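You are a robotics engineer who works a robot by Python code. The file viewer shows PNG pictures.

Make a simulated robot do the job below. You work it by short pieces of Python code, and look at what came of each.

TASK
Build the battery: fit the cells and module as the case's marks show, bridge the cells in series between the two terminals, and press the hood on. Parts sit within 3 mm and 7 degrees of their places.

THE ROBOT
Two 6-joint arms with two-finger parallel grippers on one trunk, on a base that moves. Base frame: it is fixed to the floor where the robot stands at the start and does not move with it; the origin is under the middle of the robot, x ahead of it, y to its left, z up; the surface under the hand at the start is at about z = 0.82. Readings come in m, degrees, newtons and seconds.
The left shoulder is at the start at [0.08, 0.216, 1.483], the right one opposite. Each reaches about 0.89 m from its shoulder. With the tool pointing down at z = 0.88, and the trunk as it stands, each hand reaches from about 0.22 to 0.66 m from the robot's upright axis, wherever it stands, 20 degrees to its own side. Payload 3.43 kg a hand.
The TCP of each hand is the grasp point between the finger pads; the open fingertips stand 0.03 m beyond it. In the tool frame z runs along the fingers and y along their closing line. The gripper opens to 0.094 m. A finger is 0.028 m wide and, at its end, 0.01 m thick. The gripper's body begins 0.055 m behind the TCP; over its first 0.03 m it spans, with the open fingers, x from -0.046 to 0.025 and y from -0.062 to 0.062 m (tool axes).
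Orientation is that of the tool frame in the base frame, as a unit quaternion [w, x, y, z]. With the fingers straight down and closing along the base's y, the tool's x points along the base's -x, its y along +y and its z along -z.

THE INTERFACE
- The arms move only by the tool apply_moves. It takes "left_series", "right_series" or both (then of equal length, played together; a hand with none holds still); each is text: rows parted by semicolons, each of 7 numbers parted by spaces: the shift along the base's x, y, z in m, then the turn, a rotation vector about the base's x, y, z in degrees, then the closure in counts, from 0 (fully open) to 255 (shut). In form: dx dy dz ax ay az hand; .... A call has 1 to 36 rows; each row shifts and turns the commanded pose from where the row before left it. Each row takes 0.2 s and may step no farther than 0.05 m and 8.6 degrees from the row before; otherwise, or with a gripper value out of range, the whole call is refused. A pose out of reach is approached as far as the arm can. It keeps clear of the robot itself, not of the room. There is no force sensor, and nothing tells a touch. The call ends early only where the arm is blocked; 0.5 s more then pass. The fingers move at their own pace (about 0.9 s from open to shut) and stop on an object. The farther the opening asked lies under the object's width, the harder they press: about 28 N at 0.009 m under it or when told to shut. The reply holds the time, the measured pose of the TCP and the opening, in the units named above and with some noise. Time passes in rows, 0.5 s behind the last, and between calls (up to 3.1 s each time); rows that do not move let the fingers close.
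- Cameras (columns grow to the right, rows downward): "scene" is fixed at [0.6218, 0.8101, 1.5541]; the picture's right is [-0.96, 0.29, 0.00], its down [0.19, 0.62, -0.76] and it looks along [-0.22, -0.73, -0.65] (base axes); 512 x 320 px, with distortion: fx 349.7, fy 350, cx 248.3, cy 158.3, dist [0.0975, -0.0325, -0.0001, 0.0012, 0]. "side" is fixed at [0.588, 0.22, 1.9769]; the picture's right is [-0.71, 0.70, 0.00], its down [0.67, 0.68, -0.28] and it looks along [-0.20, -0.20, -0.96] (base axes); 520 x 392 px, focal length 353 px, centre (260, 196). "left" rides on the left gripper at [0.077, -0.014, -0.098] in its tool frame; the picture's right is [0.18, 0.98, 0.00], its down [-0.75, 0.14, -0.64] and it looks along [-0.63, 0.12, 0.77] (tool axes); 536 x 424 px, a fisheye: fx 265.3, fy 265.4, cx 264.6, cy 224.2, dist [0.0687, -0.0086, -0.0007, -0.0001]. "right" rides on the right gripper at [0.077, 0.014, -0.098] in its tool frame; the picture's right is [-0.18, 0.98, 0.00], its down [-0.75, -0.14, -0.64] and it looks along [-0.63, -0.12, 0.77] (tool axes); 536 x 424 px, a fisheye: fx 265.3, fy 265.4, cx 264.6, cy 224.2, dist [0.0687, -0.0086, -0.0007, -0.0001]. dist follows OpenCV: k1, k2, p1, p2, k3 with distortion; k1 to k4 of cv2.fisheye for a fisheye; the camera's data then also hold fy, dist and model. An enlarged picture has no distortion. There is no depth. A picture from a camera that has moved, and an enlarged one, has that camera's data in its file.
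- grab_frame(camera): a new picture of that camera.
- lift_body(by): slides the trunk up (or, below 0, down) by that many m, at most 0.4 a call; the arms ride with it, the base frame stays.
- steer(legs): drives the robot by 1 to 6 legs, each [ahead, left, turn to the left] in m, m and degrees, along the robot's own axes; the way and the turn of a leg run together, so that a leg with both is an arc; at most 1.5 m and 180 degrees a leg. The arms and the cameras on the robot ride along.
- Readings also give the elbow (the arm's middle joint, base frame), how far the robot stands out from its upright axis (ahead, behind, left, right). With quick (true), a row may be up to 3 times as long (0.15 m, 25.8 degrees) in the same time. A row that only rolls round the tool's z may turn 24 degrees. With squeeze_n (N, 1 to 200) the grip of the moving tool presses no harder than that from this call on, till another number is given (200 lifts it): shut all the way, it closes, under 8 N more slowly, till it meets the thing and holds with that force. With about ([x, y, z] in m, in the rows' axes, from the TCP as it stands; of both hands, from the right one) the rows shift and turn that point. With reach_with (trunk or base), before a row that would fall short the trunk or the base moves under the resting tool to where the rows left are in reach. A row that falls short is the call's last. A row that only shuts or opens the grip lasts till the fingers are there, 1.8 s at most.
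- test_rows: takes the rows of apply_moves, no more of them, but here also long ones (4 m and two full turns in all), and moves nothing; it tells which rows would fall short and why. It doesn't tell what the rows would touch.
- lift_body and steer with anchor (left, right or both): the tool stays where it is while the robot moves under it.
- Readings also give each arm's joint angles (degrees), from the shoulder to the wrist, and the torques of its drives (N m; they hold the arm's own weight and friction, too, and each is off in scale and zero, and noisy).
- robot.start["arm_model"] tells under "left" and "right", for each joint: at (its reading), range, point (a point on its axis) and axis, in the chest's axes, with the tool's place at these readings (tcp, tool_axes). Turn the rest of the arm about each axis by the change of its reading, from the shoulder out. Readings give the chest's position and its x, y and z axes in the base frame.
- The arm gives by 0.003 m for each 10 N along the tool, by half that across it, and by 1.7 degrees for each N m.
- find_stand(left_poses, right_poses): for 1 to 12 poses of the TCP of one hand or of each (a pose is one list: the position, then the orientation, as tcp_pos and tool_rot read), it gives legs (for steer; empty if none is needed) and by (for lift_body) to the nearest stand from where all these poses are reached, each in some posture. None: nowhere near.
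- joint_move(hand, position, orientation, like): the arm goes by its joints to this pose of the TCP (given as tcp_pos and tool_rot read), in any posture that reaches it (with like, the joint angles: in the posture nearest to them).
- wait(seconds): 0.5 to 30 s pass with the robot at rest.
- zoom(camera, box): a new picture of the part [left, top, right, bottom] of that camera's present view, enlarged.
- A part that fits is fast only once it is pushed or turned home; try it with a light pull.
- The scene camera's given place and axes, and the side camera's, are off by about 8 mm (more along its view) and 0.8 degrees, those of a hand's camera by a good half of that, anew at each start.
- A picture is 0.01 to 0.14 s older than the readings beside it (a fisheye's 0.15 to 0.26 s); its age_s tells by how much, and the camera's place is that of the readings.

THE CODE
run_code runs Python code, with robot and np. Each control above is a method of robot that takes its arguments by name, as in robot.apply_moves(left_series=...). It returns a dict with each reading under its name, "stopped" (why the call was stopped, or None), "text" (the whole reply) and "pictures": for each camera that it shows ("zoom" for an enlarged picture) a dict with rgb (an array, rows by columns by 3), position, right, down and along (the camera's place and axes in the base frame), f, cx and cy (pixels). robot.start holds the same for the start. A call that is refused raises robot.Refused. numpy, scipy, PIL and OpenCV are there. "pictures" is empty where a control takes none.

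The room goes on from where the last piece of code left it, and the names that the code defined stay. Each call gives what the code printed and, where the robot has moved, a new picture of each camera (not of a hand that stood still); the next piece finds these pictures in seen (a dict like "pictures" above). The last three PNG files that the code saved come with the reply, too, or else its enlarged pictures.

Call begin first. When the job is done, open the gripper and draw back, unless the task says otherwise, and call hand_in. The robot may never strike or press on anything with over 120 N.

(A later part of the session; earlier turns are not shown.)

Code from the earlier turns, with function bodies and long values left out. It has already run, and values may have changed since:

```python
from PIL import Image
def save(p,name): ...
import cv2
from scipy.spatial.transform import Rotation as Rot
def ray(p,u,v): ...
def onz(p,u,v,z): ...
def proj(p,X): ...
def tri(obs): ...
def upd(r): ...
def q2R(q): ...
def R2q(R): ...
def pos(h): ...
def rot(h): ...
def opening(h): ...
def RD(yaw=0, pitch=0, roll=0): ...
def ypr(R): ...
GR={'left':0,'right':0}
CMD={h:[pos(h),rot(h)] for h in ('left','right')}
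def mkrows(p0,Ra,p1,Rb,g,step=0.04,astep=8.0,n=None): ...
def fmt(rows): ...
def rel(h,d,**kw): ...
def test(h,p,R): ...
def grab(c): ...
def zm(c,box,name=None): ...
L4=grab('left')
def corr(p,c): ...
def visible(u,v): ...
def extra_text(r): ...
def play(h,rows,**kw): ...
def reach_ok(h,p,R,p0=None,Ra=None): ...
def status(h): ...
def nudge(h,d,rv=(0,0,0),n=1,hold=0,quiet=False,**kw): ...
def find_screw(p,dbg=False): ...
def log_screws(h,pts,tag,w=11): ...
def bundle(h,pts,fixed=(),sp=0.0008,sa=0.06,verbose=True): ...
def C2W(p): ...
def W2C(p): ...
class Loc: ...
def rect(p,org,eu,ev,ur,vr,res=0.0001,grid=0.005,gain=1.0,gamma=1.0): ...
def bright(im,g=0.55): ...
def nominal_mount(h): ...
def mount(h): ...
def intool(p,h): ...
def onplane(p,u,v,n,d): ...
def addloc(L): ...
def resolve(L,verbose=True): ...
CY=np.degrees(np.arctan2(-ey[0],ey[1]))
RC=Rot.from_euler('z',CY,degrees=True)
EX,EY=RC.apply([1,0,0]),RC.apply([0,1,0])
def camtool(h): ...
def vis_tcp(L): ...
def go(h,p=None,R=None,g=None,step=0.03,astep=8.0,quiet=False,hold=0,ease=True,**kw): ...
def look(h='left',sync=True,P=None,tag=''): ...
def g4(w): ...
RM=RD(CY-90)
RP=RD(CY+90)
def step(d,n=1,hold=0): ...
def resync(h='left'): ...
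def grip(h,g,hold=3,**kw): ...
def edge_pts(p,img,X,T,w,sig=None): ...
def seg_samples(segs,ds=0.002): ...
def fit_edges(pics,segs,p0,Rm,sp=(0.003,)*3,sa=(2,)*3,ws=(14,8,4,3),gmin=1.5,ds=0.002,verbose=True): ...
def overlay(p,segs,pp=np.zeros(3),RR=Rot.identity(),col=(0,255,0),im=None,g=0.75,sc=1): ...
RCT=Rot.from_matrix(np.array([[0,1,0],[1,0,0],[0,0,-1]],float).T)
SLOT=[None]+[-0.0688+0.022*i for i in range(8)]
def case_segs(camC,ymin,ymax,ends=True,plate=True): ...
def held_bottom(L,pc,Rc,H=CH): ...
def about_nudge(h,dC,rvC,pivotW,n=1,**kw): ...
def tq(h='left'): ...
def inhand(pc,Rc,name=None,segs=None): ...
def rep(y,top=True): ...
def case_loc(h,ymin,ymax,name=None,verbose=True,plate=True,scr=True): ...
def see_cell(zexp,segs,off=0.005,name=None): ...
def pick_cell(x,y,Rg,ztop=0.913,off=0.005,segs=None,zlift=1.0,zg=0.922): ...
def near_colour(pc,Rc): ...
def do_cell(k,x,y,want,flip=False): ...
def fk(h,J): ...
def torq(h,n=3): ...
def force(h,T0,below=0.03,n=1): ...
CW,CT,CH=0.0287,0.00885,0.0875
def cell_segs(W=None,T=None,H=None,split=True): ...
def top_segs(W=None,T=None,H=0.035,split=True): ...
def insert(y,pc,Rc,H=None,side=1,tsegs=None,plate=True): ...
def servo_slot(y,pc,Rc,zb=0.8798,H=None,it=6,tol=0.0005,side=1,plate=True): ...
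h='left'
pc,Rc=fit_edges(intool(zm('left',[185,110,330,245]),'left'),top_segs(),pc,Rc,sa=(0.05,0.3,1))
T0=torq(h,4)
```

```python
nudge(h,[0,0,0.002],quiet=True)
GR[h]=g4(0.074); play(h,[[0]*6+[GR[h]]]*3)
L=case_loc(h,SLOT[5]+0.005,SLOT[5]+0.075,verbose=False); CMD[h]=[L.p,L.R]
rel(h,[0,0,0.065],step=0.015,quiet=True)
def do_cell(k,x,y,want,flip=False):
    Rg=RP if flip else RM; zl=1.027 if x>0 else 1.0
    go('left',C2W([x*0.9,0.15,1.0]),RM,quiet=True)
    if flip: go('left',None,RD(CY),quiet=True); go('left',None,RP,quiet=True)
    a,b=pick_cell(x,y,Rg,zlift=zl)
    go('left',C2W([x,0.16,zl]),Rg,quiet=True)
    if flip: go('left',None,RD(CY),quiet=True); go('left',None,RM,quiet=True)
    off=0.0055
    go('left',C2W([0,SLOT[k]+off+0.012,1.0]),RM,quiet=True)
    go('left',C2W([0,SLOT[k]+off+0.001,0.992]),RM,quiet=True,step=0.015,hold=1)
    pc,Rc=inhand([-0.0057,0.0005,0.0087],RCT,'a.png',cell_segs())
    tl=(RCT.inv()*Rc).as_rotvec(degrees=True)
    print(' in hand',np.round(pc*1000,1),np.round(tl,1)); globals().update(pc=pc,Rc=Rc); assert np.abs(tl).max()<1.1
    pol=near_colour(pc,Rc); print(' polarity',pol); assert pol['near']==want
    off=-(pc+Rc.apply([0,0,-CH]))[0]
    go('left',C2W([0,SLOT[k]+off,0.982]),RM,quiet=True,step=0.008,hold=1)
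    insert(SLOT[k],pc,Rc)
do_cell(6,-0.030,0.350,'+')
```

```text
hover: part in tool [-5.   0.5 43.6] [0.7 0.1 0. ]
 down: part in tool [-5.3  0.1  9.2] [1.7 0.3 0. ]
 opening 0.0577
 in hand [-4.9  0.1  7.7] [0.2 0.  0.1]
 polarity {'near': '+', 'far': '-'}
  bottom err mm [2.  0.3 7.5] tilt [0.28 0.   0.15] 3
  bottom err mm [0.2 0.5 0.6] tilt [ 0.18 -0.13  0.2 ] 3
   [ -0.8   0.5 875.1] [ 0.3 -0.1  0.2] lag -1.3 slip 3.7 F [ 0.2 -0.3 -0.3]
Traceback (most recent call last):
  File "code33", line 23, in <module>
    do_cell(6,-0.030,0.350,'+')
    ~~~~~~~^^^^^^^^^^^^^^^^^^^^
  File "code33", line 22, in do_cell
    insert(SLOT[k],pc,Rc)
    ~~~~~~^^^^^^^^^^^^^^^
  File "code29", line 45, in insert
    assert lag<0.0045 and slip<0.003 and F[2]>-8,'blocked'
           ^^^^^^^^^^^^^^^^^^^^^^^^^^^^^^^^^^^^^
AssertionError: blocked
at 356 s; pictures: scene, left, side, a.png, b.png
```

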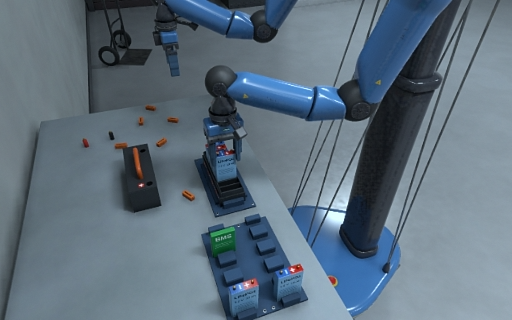

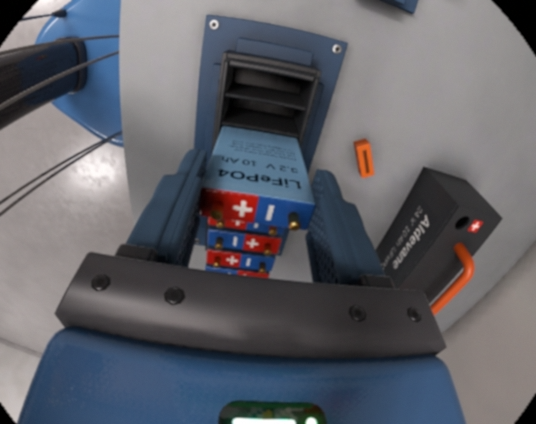

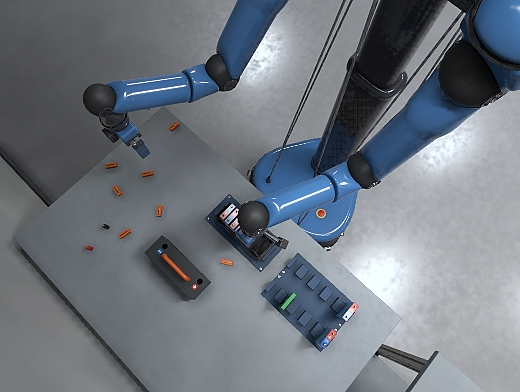

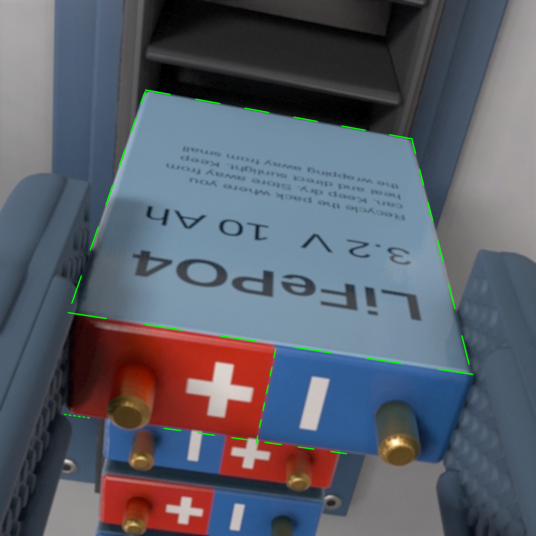

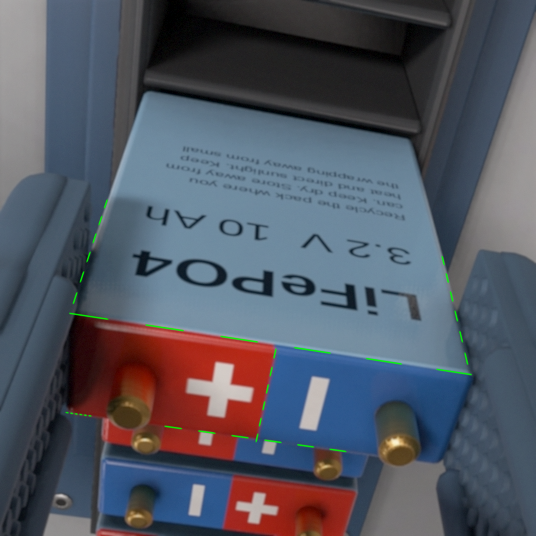

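```python
def hand_img(): return cv2.GaussianBlur(zm('left',[185,110,330,245])['rgb'],(0,0),1.2)
def slip_px(I0,I1,box=(170,325,370,425)):
    f=lambda I: cv2.Laplacian(I.astype(np.float32).mean(2),cv2.CV_32F,ksize=5)
    x0,y0,x1,y1=box; m=cv2.matchTemplate(f(I1)[y0-30:y1+30,x0-30:x1+30],f(I0)[y0:y1,x0:x1],cv2.TM_CCOEFF_NORMED)
    _,v,_,l=cv2.minMaxLoc(m); return np.hypot(l[0]-30,l[1]-30)/7000.
def insert(y,pc,Rc,H=None,side=1,plate=True,servo=True,box=(170,325,370,425),steps=(0.004,0.004,0.005,0.012,0.012,0.008),floor=0.8303,wopen=0.074,up=0.065):
    H=H or CH
    h='left'; rng=(y+0.005,y+0.075) if side>0 else (y-0.075,y-0.005)
    if servo:
        L=servo_slot(y,pc,Rc,H=H,side=side,plate=plate,it=8,tol=0.0006)
        assert L is not None,'no convergence'
    I0=hand_img(); T0=torq(h,4)
    def chk():
        L=case_loc(h,*rng,verbose=False,plate=plate); b,rv=held_bottom(L,pc,Rc,H); I1=hand_img(); save(I1,'b.png')
        lag=L.p[2]-CMD[h][0][2]; slip=slip_px(I0,I1,box); F=force(h,T0,below=max(0.02,L.p[2]-0.875),n=2)
        print('  ',np.round((b-[0,y,0])*1000,1),np.round(rv,1),'lag %.1f slip %.1f'%(lag*1000,slip*1000),'F',np.round(F,1),len(L.obs))
        return L,b,lag,slip,F
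    side_c=np.zeros(3)
    for dz in steps:
        nudge(h,RC.apply(side_c)+[0,0,-dz],n=int(np.ceil(dz/0.004)),quiet=True); L,b,lag,slip,F=chk()
        assert lag<0.0045 and slip<0.0015 and F[2]>-8,'blocked'
        side_c=np.clip(-0.0003*F*(np.abs(F)>1.3)*[1,1,0],-0.0015,0.0015)
    for i in range(7):
        nudge(h,RC.apply(side_c)+[0,0,-0.003 if i==0 else -0.002],quiet=True); L,b,lag,slip,F=chk()
        side_c=np.zeros(3)
        if F[2]<-8 and lag>0.002: break
    assert abs(b[2]-floor)<0.0025,'not at floor'
    nudge(h,[0,0,lag-0.001],quiet=True)
    GR[h]=g4(wopen); play(h,[[0]*6+[GR[h]]]*3)
    CMD[h]=[L.p-[0,0,0.001],L.R]
    rel(h,[0,0,up],step=0.015,quiet=True); status(h)
insert(SLOT[6],pc,Rc,servo=False,steps=(0.003,0.005,0.012,0.012,0.008))
```

```text
[ -0.    0.3 873.2] [ 0.3 -0.1  0.2] lag -0.2 slip 0.0 F [0.  0.  0.4] 3
   [ -0.1   0.2 868. ] [ 0.2 -0.3  0.2] lag -0.4 slip 0.0 F [ 1.9 -0.3 -0.8] 2
   [  0.1  -0.2 855.4] [ 0.2 -0.4  0.3] lag -1.1 slip 0.0 F [ 1.6 -0.5 -1.6] 2
   [ -0.5  -0.3 842.5] [ 0.4 -0.5  0.3] lag -1.9 slip 0.0 F [ 0.3 -3.4 -1. ] 2
   [ -0.3  -0.3 836.5] [ 0.2 -0.5  0.2] lag 0.1 slip 0.0 F [ 0.1 -0.6 -0.3] 2
   [  0.1   0.4 833. ] [ 0.1 -0.4  0.2] lag -0.4 slip 0.0 F [ 1.1 -0.2 -1. ] 2
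   [  0.1   0.1 831.3] [ 0.1 -0.4  0.2] lag -0.1 slip 0.0 F [ 1.3 -0.1 -1.2] 2
   [  0.1   0.1 830.7] [ 0.1 -0.3  0.2] lag 1.3 slip 0.0 F [ 2.  -0.4 -6.4] 2
   [  0.1   0.1 830.6] [ 0.1 -0.4  0.2] lag 3.2 slip 0.0 F [  1.3  -0.8 -10.6] 2
left t=372.0 pos [0.4738 0.0824 0.9888] ypr [-87.1  -0.1   0.4] open 0.0745 err [-0.4  0.8 -1. ] J [-18.8, 10.1, 0.0, 97.7, -0.1, -107.4, -68.4] T [-0.72, 8.61, 0.2, 9.14, -0.03, -0.06, 0.07]
at 372 s; pictures: scene, left, side, b.png
```

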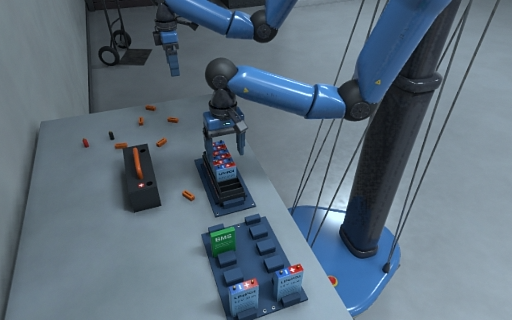

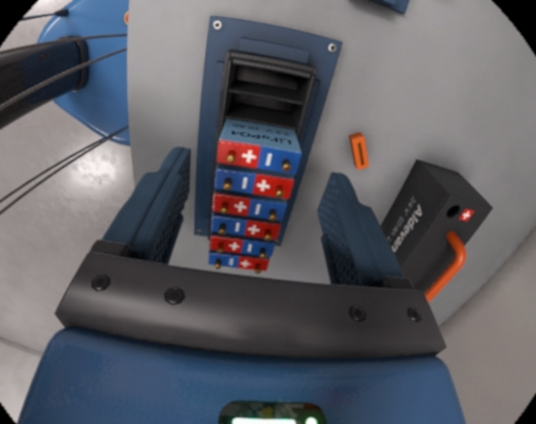

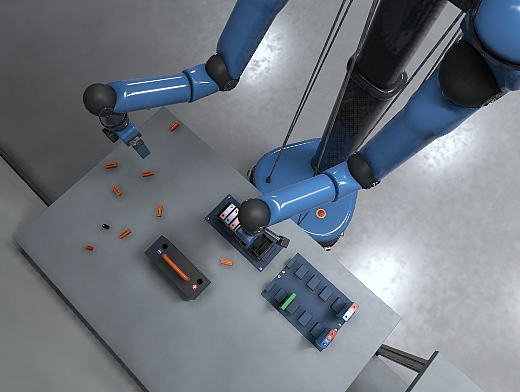

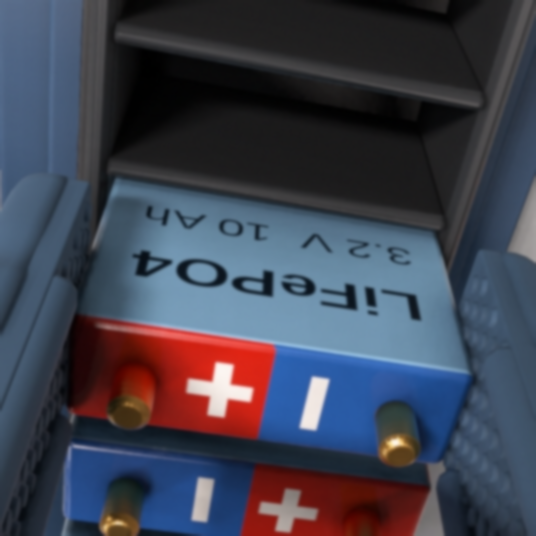

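```python
do_cell(7,0.070,0.400,'-',flip=True)
```

```text
hover: part in tool [-5.3 -0.2 43.9] [ 0.7  0.8 -0.4]
 down: part in tool [-5.1 -0.5  7.6] [ 1.1  0.7 -0.4]
 opening 0.0578
 in hand [-4.3  0.4  6.8] [ 0.1  0.4 -0.2]
 polarity {'near': '-', 'far': '+'}
  bottom err mm [-0.8  2.5  8.4] tilt [ 0.28  0.54 -0.21] 2
  bottom err mm [-0.4 -0.1 -2.6] tilt [ 0.04 -0.19  0.27] 2
  bottom err mm [-0.1 -0.1 -1.3] tilt [ 0.03 -0.1  -0.03] 2
   [  1.1   0.7 876.3] [ 0.  -0.1 -0.1] lag 1.8 slip 0.0 F [-0.1  0.1  0.1] 2
   [  0.5   0.6 874. ] [ 0.  -0.2 -0.2] lag 3.5 slip 0.0 F [ 0.6 -0.2 -0.5] 2
   [ -0.1  -0.  867.3] [ 0.2 -0.2 -0.1] lag 1.9 slip 0.0 F [ 0.7 -1.5 -1.1] 2
   [ -0.3  -0.  857.4] [-0.  -0.  -0.1] lag 3.9 slip 0.0 F [0.9 1.  0.1] 2
   [ -0.5   0.3 845.6] [-0.  -0.1 -0.2] lag 4.1 slip 0.0 F [0.4 0.  0.3] 2
   [ -0.5   0.2 838.2] [-0.1 -0.1 -0.1] lag 4.7 slip 0.0 F [ 0.1  0.3 -0.1] 2
Traceback (most recent call last):
  File "code35", line 1, in <module>
    do_cell(7,0.070,0.400,'-',flip=True)
    ~~~~~~~^^^^^^^^^^^^^^^^^^^^^^^^^^^^^
  File "code33", line 22, in do_cell
    insert(SLOT[k],pc,Rc)
    ~~~~~~^^^^^^^^^^^^^^^
  File "code34", line 22, in insert
    assert lag<0.0045 and slip<0.0015 and F[2]>-8,'blocked'
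           ^^^^^^^^^^^^^^^^^^^^^^^^^^^^^^^^^^^^^^
AssertionError: blocked
at 417 s; pictures: scene, left, side, a.png, b.png
```

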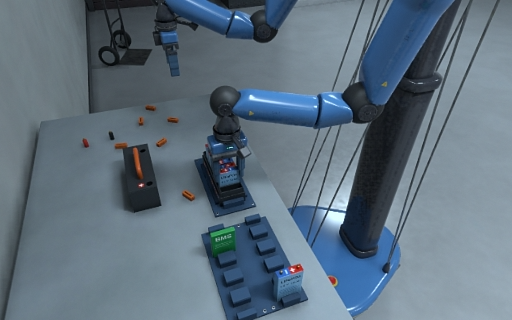

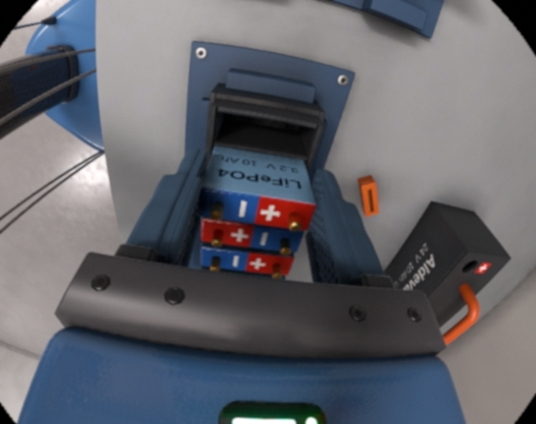

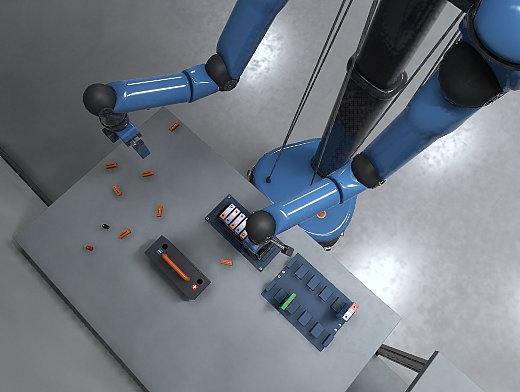

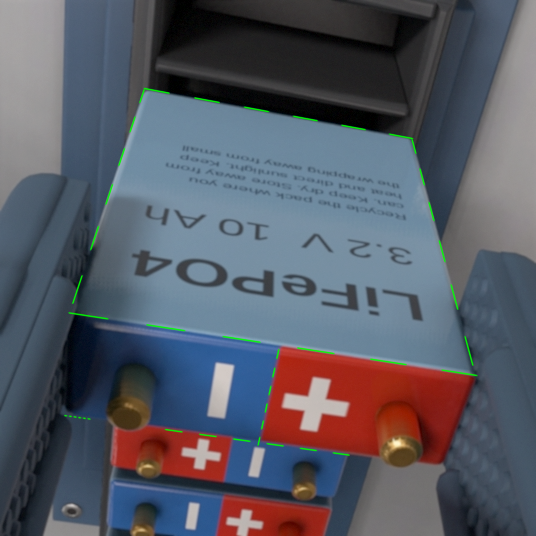

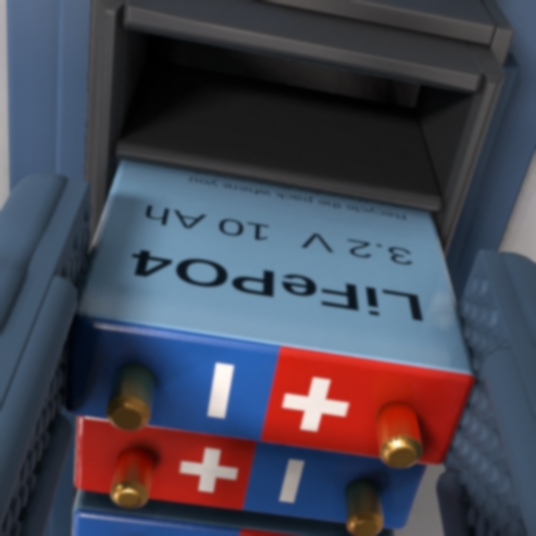

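```python
def insert(y,pc,Rc,H=None,side=1,plate=True,servo=True,box=(170,325,370,425),steps=(0.004,0.004,0.005,0.012,0.012,0.008),floor=0.8303,wopen=0.074,up=0.065):
    H=H or CH
    h='left'; rng=(y+0.005,y+0.075) if side>0 else (y-0.075,y-0.005)
    if servo:
        L=servo_slot(y,pc,Rc,H=H,side=side,plate=plate,it=8,tol=0.0006)
        assert L is not None,'no convergence'
    I0=hand_img(); T0=torq(h,4)
    def chk():
        L=case_loc(h,*rng,verbose=False,plate=plate); b,rv=held_bottom(L,pc,Rc,H); I1=hand_img(); save(I1,'b.png')
        lag=L.p[2]-CMD[h][0][2]; slip=slip_px(I0,I1,box); F=force(h,T0,below=max(0.02,L.p[2]-0.875),n=2)
        print('  ',np.round((b-[0,y,0])*1000,1),np.round(rv,1),'lag %.1f slip %.1f'%(lag*1000,slip*1000),'F',np.round(F,1),len(L.obs))
        return L,b,lag,slip,F
    side_c=np.zeros(3)
    for dz in steps:
        nudge(h,RC.apply(side_c)+[0,0,-dz],n=int(np.ceil(dz/0.004)),quiet=True); L,b,lag,slip,F=chk()
        assert lag<0.007 and slip<0.0015 and F[2]>-8,'blocked'
        side_c=np.clip(-0.0003*F*(np.abs(F)>1.3)*[1,1,0],-0.0015,0.0015)
    for i in range(9):
        nudge(h,RC.apply(side_c)+[0,0,-0.003 if i==0 else -0.002],quiet=True); L,b,lag,slip,F=chk()
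        side_c=np.zeros(3)
        if F[2]<-8: break
    assert abs(b[2]-floor)<0.0025,'not at floor'
    nudge(h,[0,0,-F[2]*0.0003-0.001],quiet=True)
    GR[h]=g4(wopen); play(h,[[0]*6+[GR[h]]]*3)
    CMD[h]=[L.p-[0,0,0.001],L.R]
    rel(h,[0,0,up],step=0.015,quiet=True); status(h)
insert(SLOT[7],pc,Rc,servo=False,steps=())
do_cell(8,-0.030,0.400,'+')
```

```text
[ -0.8  -0.1 833.6] [ 0.1 -0.1 -0.1] lag 3.1 slip 0.0 F [ 0.3 -0.9 -0. ] 2
   [ -0.4  -0.2 832.4] [ 0.1 -0.1 -0.2] lag 3.9 slip 0.0 F [-0.2 -0.4  0.3] 2
   [ -0.1  -0.1 830.6] [ 0.1 -0.1 -0.2] lag 4.1 slip 0.0 F [ 0.7 -0.4 -3.3] 2
   [ -0.1  -0.1 830.5] [ 0.1 -0.1 -0.2] lag 6.0 slip 0.0 F [  0.7  -1.  -11. ] 2
left t=426.4 pos [0.4717 0.1029 0.9888] ypr [-87.2  -0.5   0.3] open 0.0735 err [-1.4  0.1 -0. ] J [-15.9, 9.0, 0.0, 99.2, 0.3, -107.7, -71.2] T [-0.7, 8.26, 0.39, 8.5, -0.03, -0.12, 0.07]
 hover: part in tool [-5.2  0.2 43.4] [ 1.  -0.1  0. ]
 down: part in tool [-6.5  0.3 10.2] [ 1.9  0.1 -0. ]
 down: part in tool [-5.9  0.2  9.6] [ 1.8  0.  -0. ]
 opening 0.0578
 in hand [-4.6  0.1  9.2] [ 0.5 -0.2  0.1]
 polarity {'near': '+', 'far': '-'}
  bottom err mm [0.2 1.2 6.7] tilt [ 0.36 -0.18  0.14] 2
  bottom err mm [-0.2 -0.3  1.5] tilt [ 0.33 -0.05  0.11] 2
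   [  0.3   0.1 878.2] [ 0.3 -0.1  0.1] lag 1.0 slip 0.0 F [-0.1  0.1  0.2] 2
   [  0.    0.4 874.2] [ 0.3 -0.1  0.1] lag 0.9 slip 0.0 F [ 0.2 -0.  -0.5] 2
   [  0.   -0.2 867.3] [ 0.3 -0.1  0.1] lag -0.9 slip 0.0 F [ 0.4  0.  -0.1] 2
   [  0.1  -0.3 856.7] [0.3 0.  0.1] lag 0.4 slip 0.0 F [ 1.2 -0.4 -1. ] 2
   [  0.   -0.3 843.7] [ 0.3 -0.1  0.1] lag -0.6 slip 0.0 F [ 1.2 -0.2 -1. ] 2
   [  0.1  -0.4 835.8] [ 0.3 -0.   0.2] lag -0.4 slip 0.0 F [ 0.8 -0.1  0.1] 2
   [  0.   -0.2 832.1] [ 0.5 -0.1  0.2] lag -1.2 slip 0.0 F [ 0.1 -2.6 -2. ] 2
   [  0.1  -0.2 830.7] [ 0.5 -0.1  0.1] lag -0.5 slip 0.0 F [ 1.  -1.9 -5.9] 2
   [  0.1  -0.3 830.6] [ 0.4 -0.2  0.1] lag 1.4 slip 0.0 F [  2.4  -1.8 -11.6] 2
left t=463.8 pos [0.474  0.1245 0.9924] ypr [-86.9  -0.6  -0.1] open 0.0747 err [1.5 0.2 1.1] J [-12.9, 8.6, 0.0, 100.3, 0.5, -108.8, -74.0] T [-0.79, 7.63, 0.54, 8.92, -0.03, -0.03, 0.05]
at 464 s; pictures: scene, left, side, a.png, b.png
```

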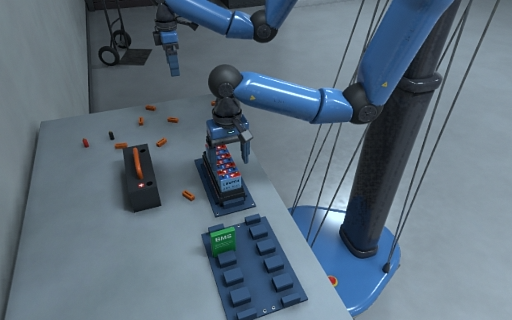

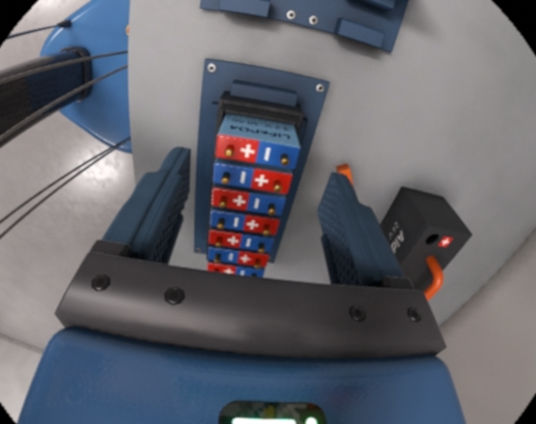

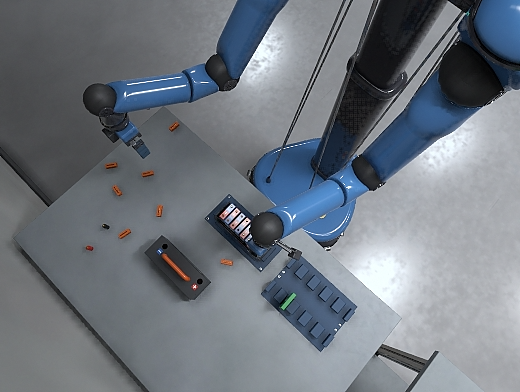

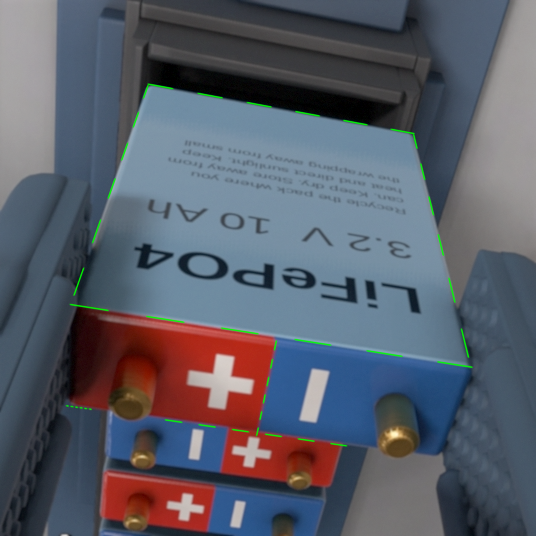

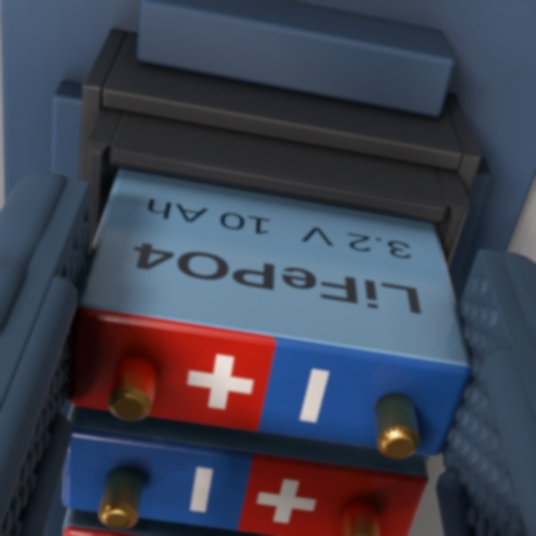

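```python
h='left'; MT,MH=0.0059,0.080
def mod_segs(H=MH,bottom=True):
    W=CW;T=MT
    s=[((-W,T-0.0003,-0.0003),(W,T-0.0003,-0.0003)),((-W,-T+0.0003,-0.0003),(W,-T+0.0003,-0.0003)),((-W,T-0.0004,-0.002),(-W,T-0.0004,-H)),((W,T-0.0004,-0.002),(W,T-0.0004,-H))]
    if bottom: s.append(((-W,T,-H+0.0006),(W,T,-H+0.0006)))
    return s
go(h,C2W([0.063,0.15,1.0]),RM,quiet=True); go(h,None,RD(CY),quiet=True); go(h,None,RP,quiet=True)
a,b=pick_cell(0.070,0.250,RP,ztop=0.906,off=0.007,segs=mod_segs(0.04,False),zlift=1.022,zg=0.914)
im0=np.array(Image.open('a.png'))
go(h,C2W([0.07,0.10,1.022]),RP,quiet=True)
go(h,C2W([0.07,-0.11,1.022]),RP,quiet=True)
go(h,C2W([0.0,-0.107,1.022]),RP,quiet=True)
go(h,C2W([0.0,-0.103,0.985]),RP,step=0.012,hold=1)
pc,Rc=inhand([-0.007,0.0005,0.008],RCT,'b.png',mod_segs())
print(np.round(pc*1000,1),np.round((RCT.inv()*Rc).as_rotvec(degrees=True),1))
L=case_loc(h,-0.16,-0.10); print(held_bottom(L,pc,Rc,MH))
```

```text
hover: part in tool [-7.5  1.2 54.7] [3.4 0.1 0.3]
 down: part in tool [-6.6  0.1  7.3] [ 0.2 -0.1  0.1]
 opening 0.0572
left t=492.9 pos [ 0.4812 -0.0677  0.9842] ypr [92.8 -0.5 -0. ] open 0.0572 err [-0.9 -0.4 -0.8] J [-35.4, 22.5, 0.0, 79.2, -0.4, -101.9, 128.1] T [-0.31, 11.61, 0.36, 9.26, -0.02, 0.09, 0.09]
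[-6.9  0.3  6.5] [1.  0.3 0.4]
(array([-0.0008, -0.0966,  0.8975]), array([-0.4816, -0.3295,  0.3217]))
at 493 s; pictures: scene, left, side, a.png, b.png
```

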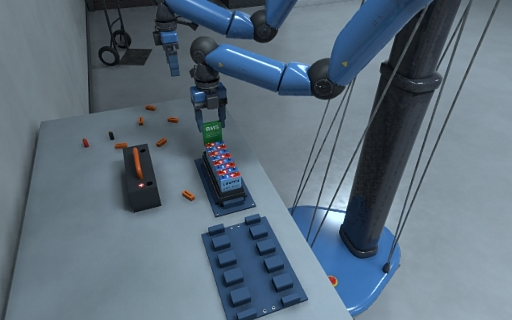

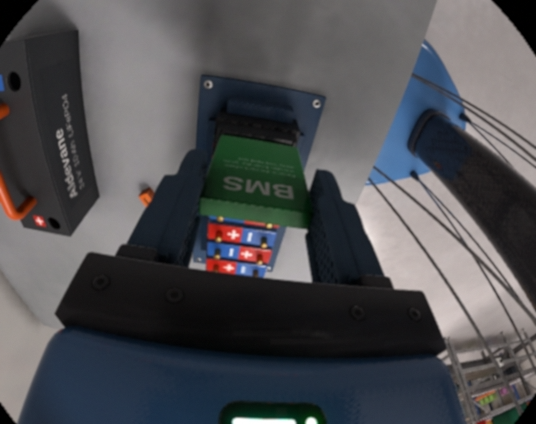

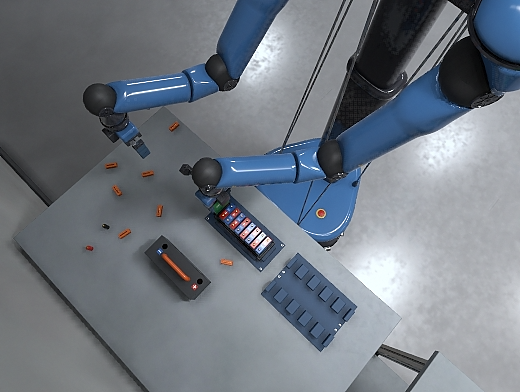

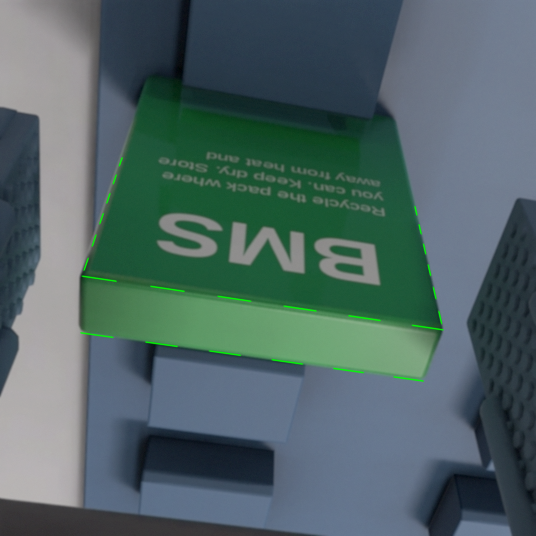

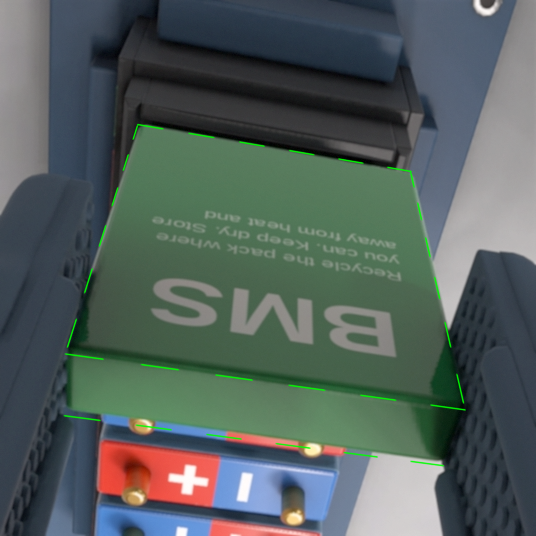

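```python
Z=intool(zm('left',[185,110,330,245]),'left')
sg=mod_segs(); sg2=[sg[0]]+sg[2:]
pc,Rc=fit_edges(Z,sg2,[-0.0066,0.0003,0.0075],RCT,sp=(0.001,0.001,0.001),sa=(0.5,0.5,0.5),ws=(8,5,3))
print(np.round(pc*1000,1),np.round((RCT.inv()*Rc).as_rotvec(degrees=True),1))
save(overlay(Z,sg,pc,Rc,sc=2),'a.png')
L=case_loc(h,-0.16,-0.10); print(held_bottom(L,pc,Rc,MH),len(L.obs))
```

```text
seg res px [-0.2, -0.0, 0.2, -0.0]
[-7.   0.1  6.7] [1.1 0.  0.2]
(array([-0.001 , -0.0966,  0.8972]), array([-0.5114, -0.0493,  0.07  ])) 2
at 493 s; pictures: a.png
```

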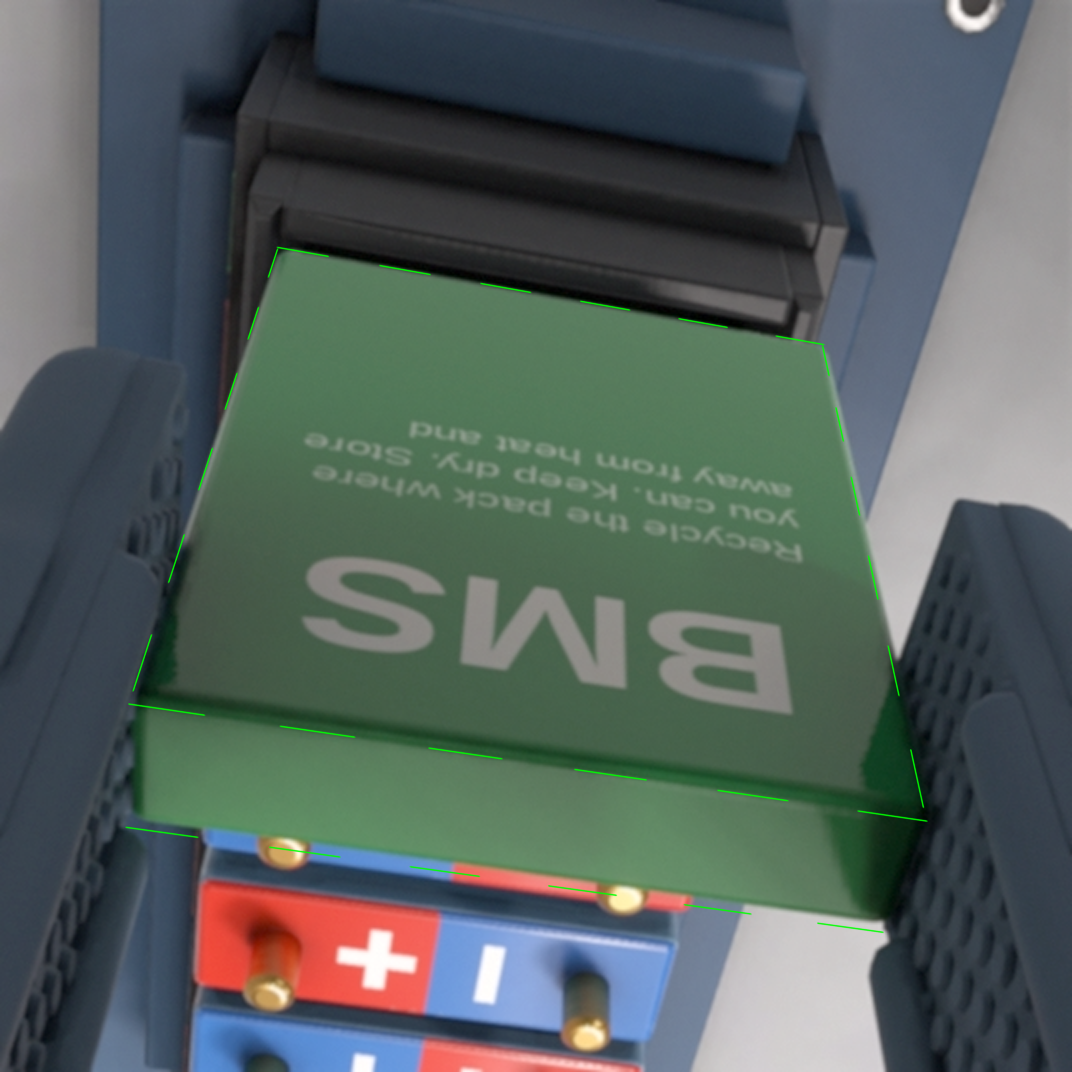

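```python
sg3=[sg[1]]+sg[2:]
pc,Rc=fit_edges(Z,sg3,[-0.0060,0.0001,0.0075],RCT*Rot.from_rotvec([0.4,0,0.2],degrees=True),sp=(0.001,0.001,0.001),sa=(0.5,0.5,0.5),ws=(4,3,3))
print(np.round(pc*1000,1),np.round((RCT.inv()*Rc).as_rotvec(degrees=True),1))
save(overlay(Z,sg,pc,Rc,sc=2),'a.png')
YM=-0.0881
L=case_loc(h,-0.16,-0.10); b,rv=held_bottom(L,pc,Rc,MH); print(b,rv); CMD[h]=[L.p,L.R]
nudge(h,RC.apply([-b[0],YM-0.0008-b[1],0]),n=3,quiet=True)
nudge(h,[0,0,0.886-b[2]],n=3,quiet=True,hold=1)
insert(YM,pc,Rc,H=MH,side=-1,box=(150,270,400,365),up=0.075)
```

```text
seg res px [-0.1, -0.2, 0.4, 0.1]
[-6.3  0.2  7.2] [0.5 0.1 0. ]
[-0.001  -0.0964  0.8967] [ 0.0942 -0.0933 -0.061 ]
  bottom err mm [-0.4 -0.   4.8] tilt [ 0.15 -0.11 -0.04] 2
  bottom err mm [0.1 0.2 1.7] tilt [ 0.   -0.02 -0.06] 2
   [  0.3  -0.2 877.4] [ 0.  -0.1 -0.1] lag -0.1 slip 0.0 F [-0.1 -0.1 -0.2] 2
   [  0.2  -0.8 874.4] [ 0.3 -0.1 -0. ] lag 0.9 slip 0.0 F [-0.2 -2.2 -1.5] 2
   [  0.4   0.5 869.3] [ 0.2 -0.1  0. ] lag 0.7 slip 0.0 F [ 0.1 -1.3 -1.1] 2
   [  0.9   0.3 857.1] [ 0.3 -0.1  0. ] lag 0.5 slip 0.0 F [-0.1 -2.6 -0.7] 2
   [  0.8   0.9 845.2] [ 0.  -0.1 -0. ] lag 0.6 slip 0.0 F [0.7 0.  0.8] 2
   [  0.2   1.1 836.7] [ 0.1 -0.1  0. ] lag 0.2 slip 0.0 F [-0.2 -0.1 -0.1] 2
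   [ -0.   1. 834.] [-0.  -0.1 -0. ] lag 0.5 slip 0.0 F [-0.1 -0.   0.3] 2
   [ -0.    1.  832.3] [ 0.  -0.1 -0. ] lag 0.8 slip 0.0 F [-0.8 -0.2  0.2] 2
   [ -0.1   1.1 830.5] [ 0.  -0.3 -0. ] lag 0.9 slip 0.0 F [-2.2  0.2 -0.1] 2
   [ -0.1   1.2 829.5] [ 0.1 -0.2 -0. ] lag 1.9 slip 0.0 F [-0.4 -1.2 -5.8] 2
   [ -0.    1.2 829.4] [ 0.2 -0.2 -0. ] lag 3.8 slip 0.0 F [  1.   -2.3 -11.1] 2
left t=513.2 pos [ 0.481  -0.058   0.9903] ypr [92.7 -0.7 -0.1] open 0.0742 err [-0.5 -0.  -0.2] J [-34.5, 21.8, 0.0, 81.1, -0.6, -103.3, 127.0] T [-1.07, 10.7, 0.09, 9.65, -0.03, -0.04, 0.05]
at 513 s; pictures: scene, left, side, a.png, b.png
```

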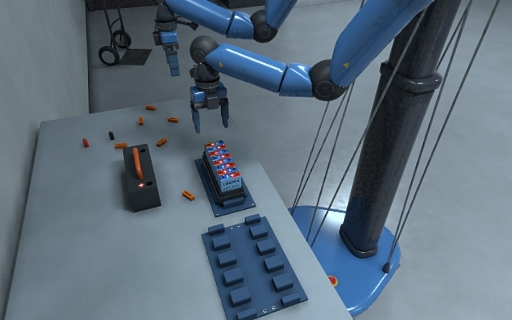

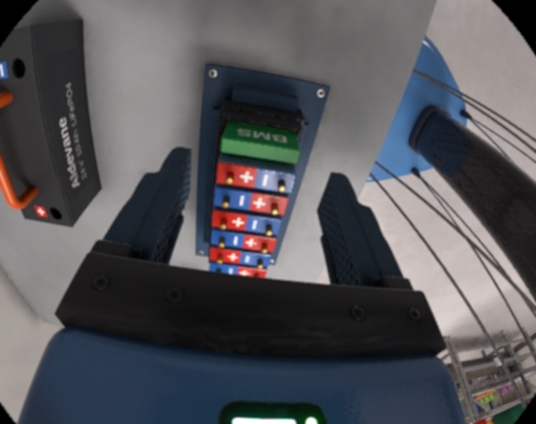

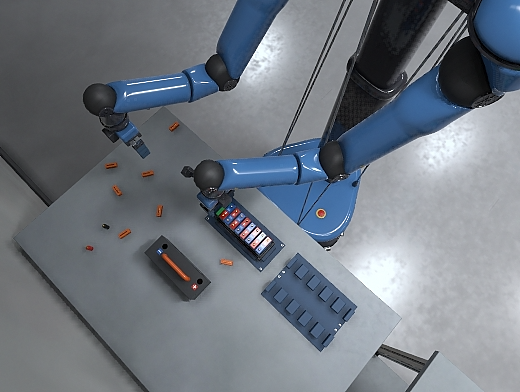

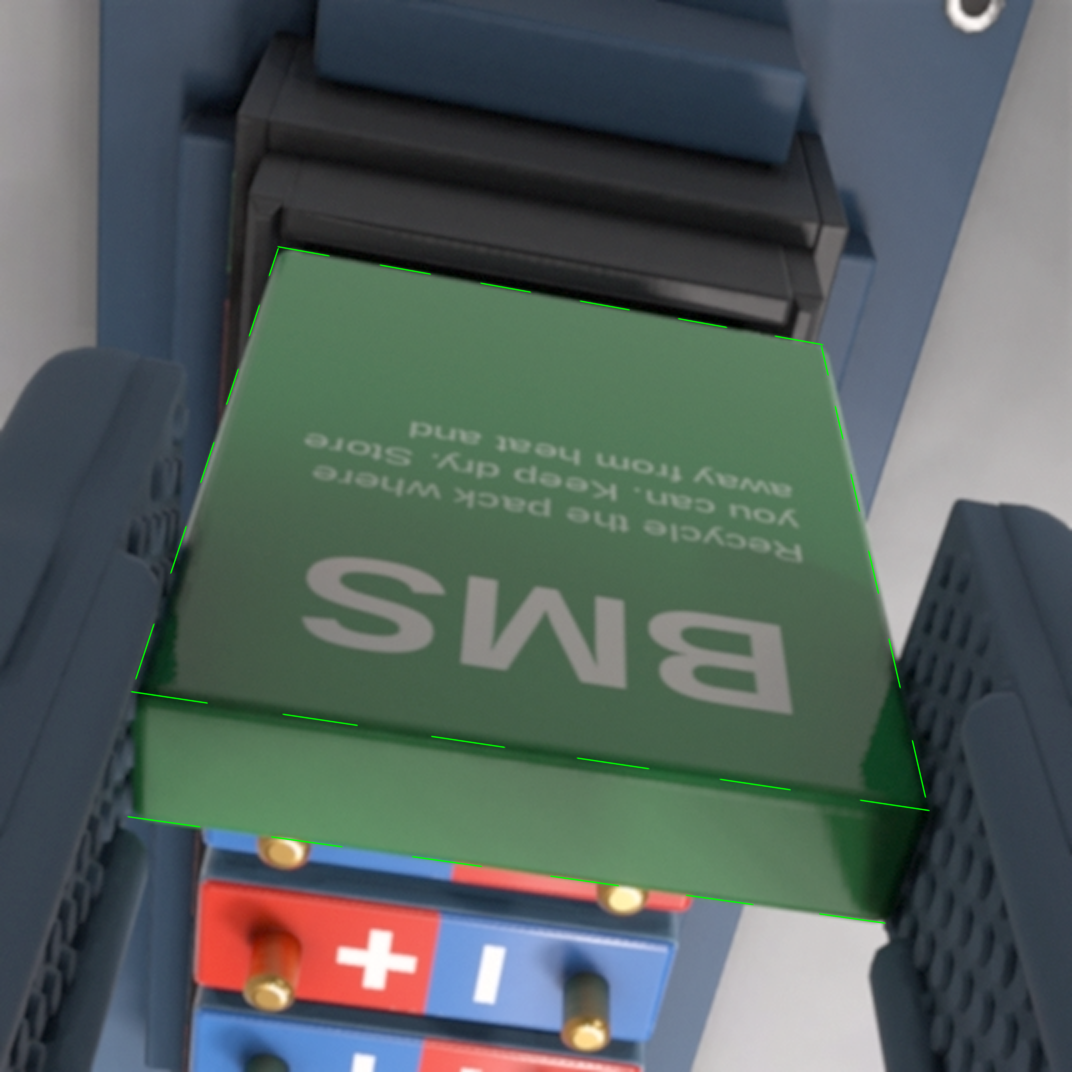

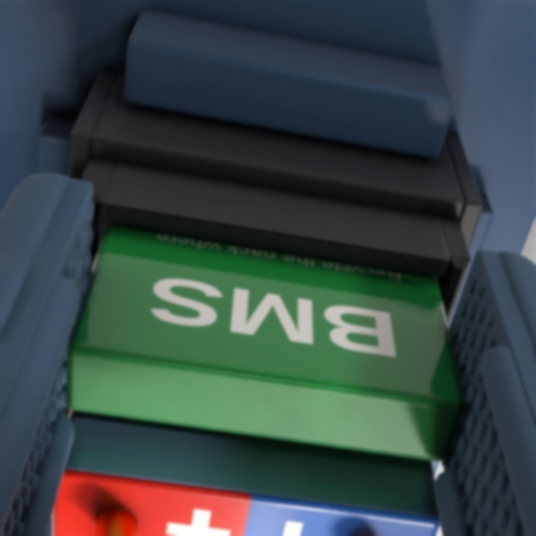

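```python
go(h,C2W([0.0,-0.06,1.0]),RP,quiet=True)
go(h,C2W([0.06,-0.03,1.0]),RD(CY),hold=1,quiet=True)
La=look(); Za=La.zoom_pts([C2W([x,y,0.92]) for x in (-0.03,0.03) for y in (-0.097,0.01)],margin=3)
go(h,C2W([0.06,0.062,1.0]),RD(CY),hold=1,quiet=True)
Lb=look(); Zb=Lb.zoom_pts([C2W([x,y,0.92]) for x in (-0.03,0.03) for y in (0.005,0.097)],margin=3)
save(rect(Za,C2W([0,0,0.918]),EY,EX,(-0.098,0.01),(-0.031,0.031),res=0.0001,gamma=0.8,grid=0.002),'a.png')
save(rect(Zb,C2W([0,0,0.918]),EY,EX,(0.006,0.098),(-0.031,0.031),res=0.0001,gamma=0.8,grid=0.002),'b.png')
B0=onz(corr(L4,'left'),224,179,0.83); print(B0,W2C(B0))
Zc=Lb.zoom_pts([B0+[x,y,0] for x in (-0.02,0.02) for y in (-0.025,0.025)],margin=2)
go(h,C2W([0.16,0.05,0.98]),RD(CY),hold=1,quiet=True)
Ld=look(); Zd=Ld.zoom_pts([B0+[x,y,0] for x in (-0.02,0.02) for y in (-0.025,0.025)],margin=2)
save(np.hstack([Zc['rgb'],Zd['rgb']]),'c.png')
```

```text
vis ['c2', 'c4', 'r1', 'r2'] case mm [ 59.9 -31.4 998.1] vs cmd [-0.1 -1.4 -1.9] deg [0.08 0.43 0.33]
 vis ['c3', 'r1', 'r2', 'r3', 'r4'] case mm [  60.9   63.5 1000.9] vs cmd [0.9 1.5 0.9] deg [ 0.01 -0.01 -0.16]
[0.5887 0.0714 0.83  ] [0.1132 0.0304 0.83  ]
 vis ['c3', 'r2'] case mm [157.5  48.7 980.7] vs cmd [-2.5 -1.3  0.7] deg [-0.08  0.04 -0.1 ]
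at 522 s; pictures: scene, left, side, a.png, b.png, c.png
```

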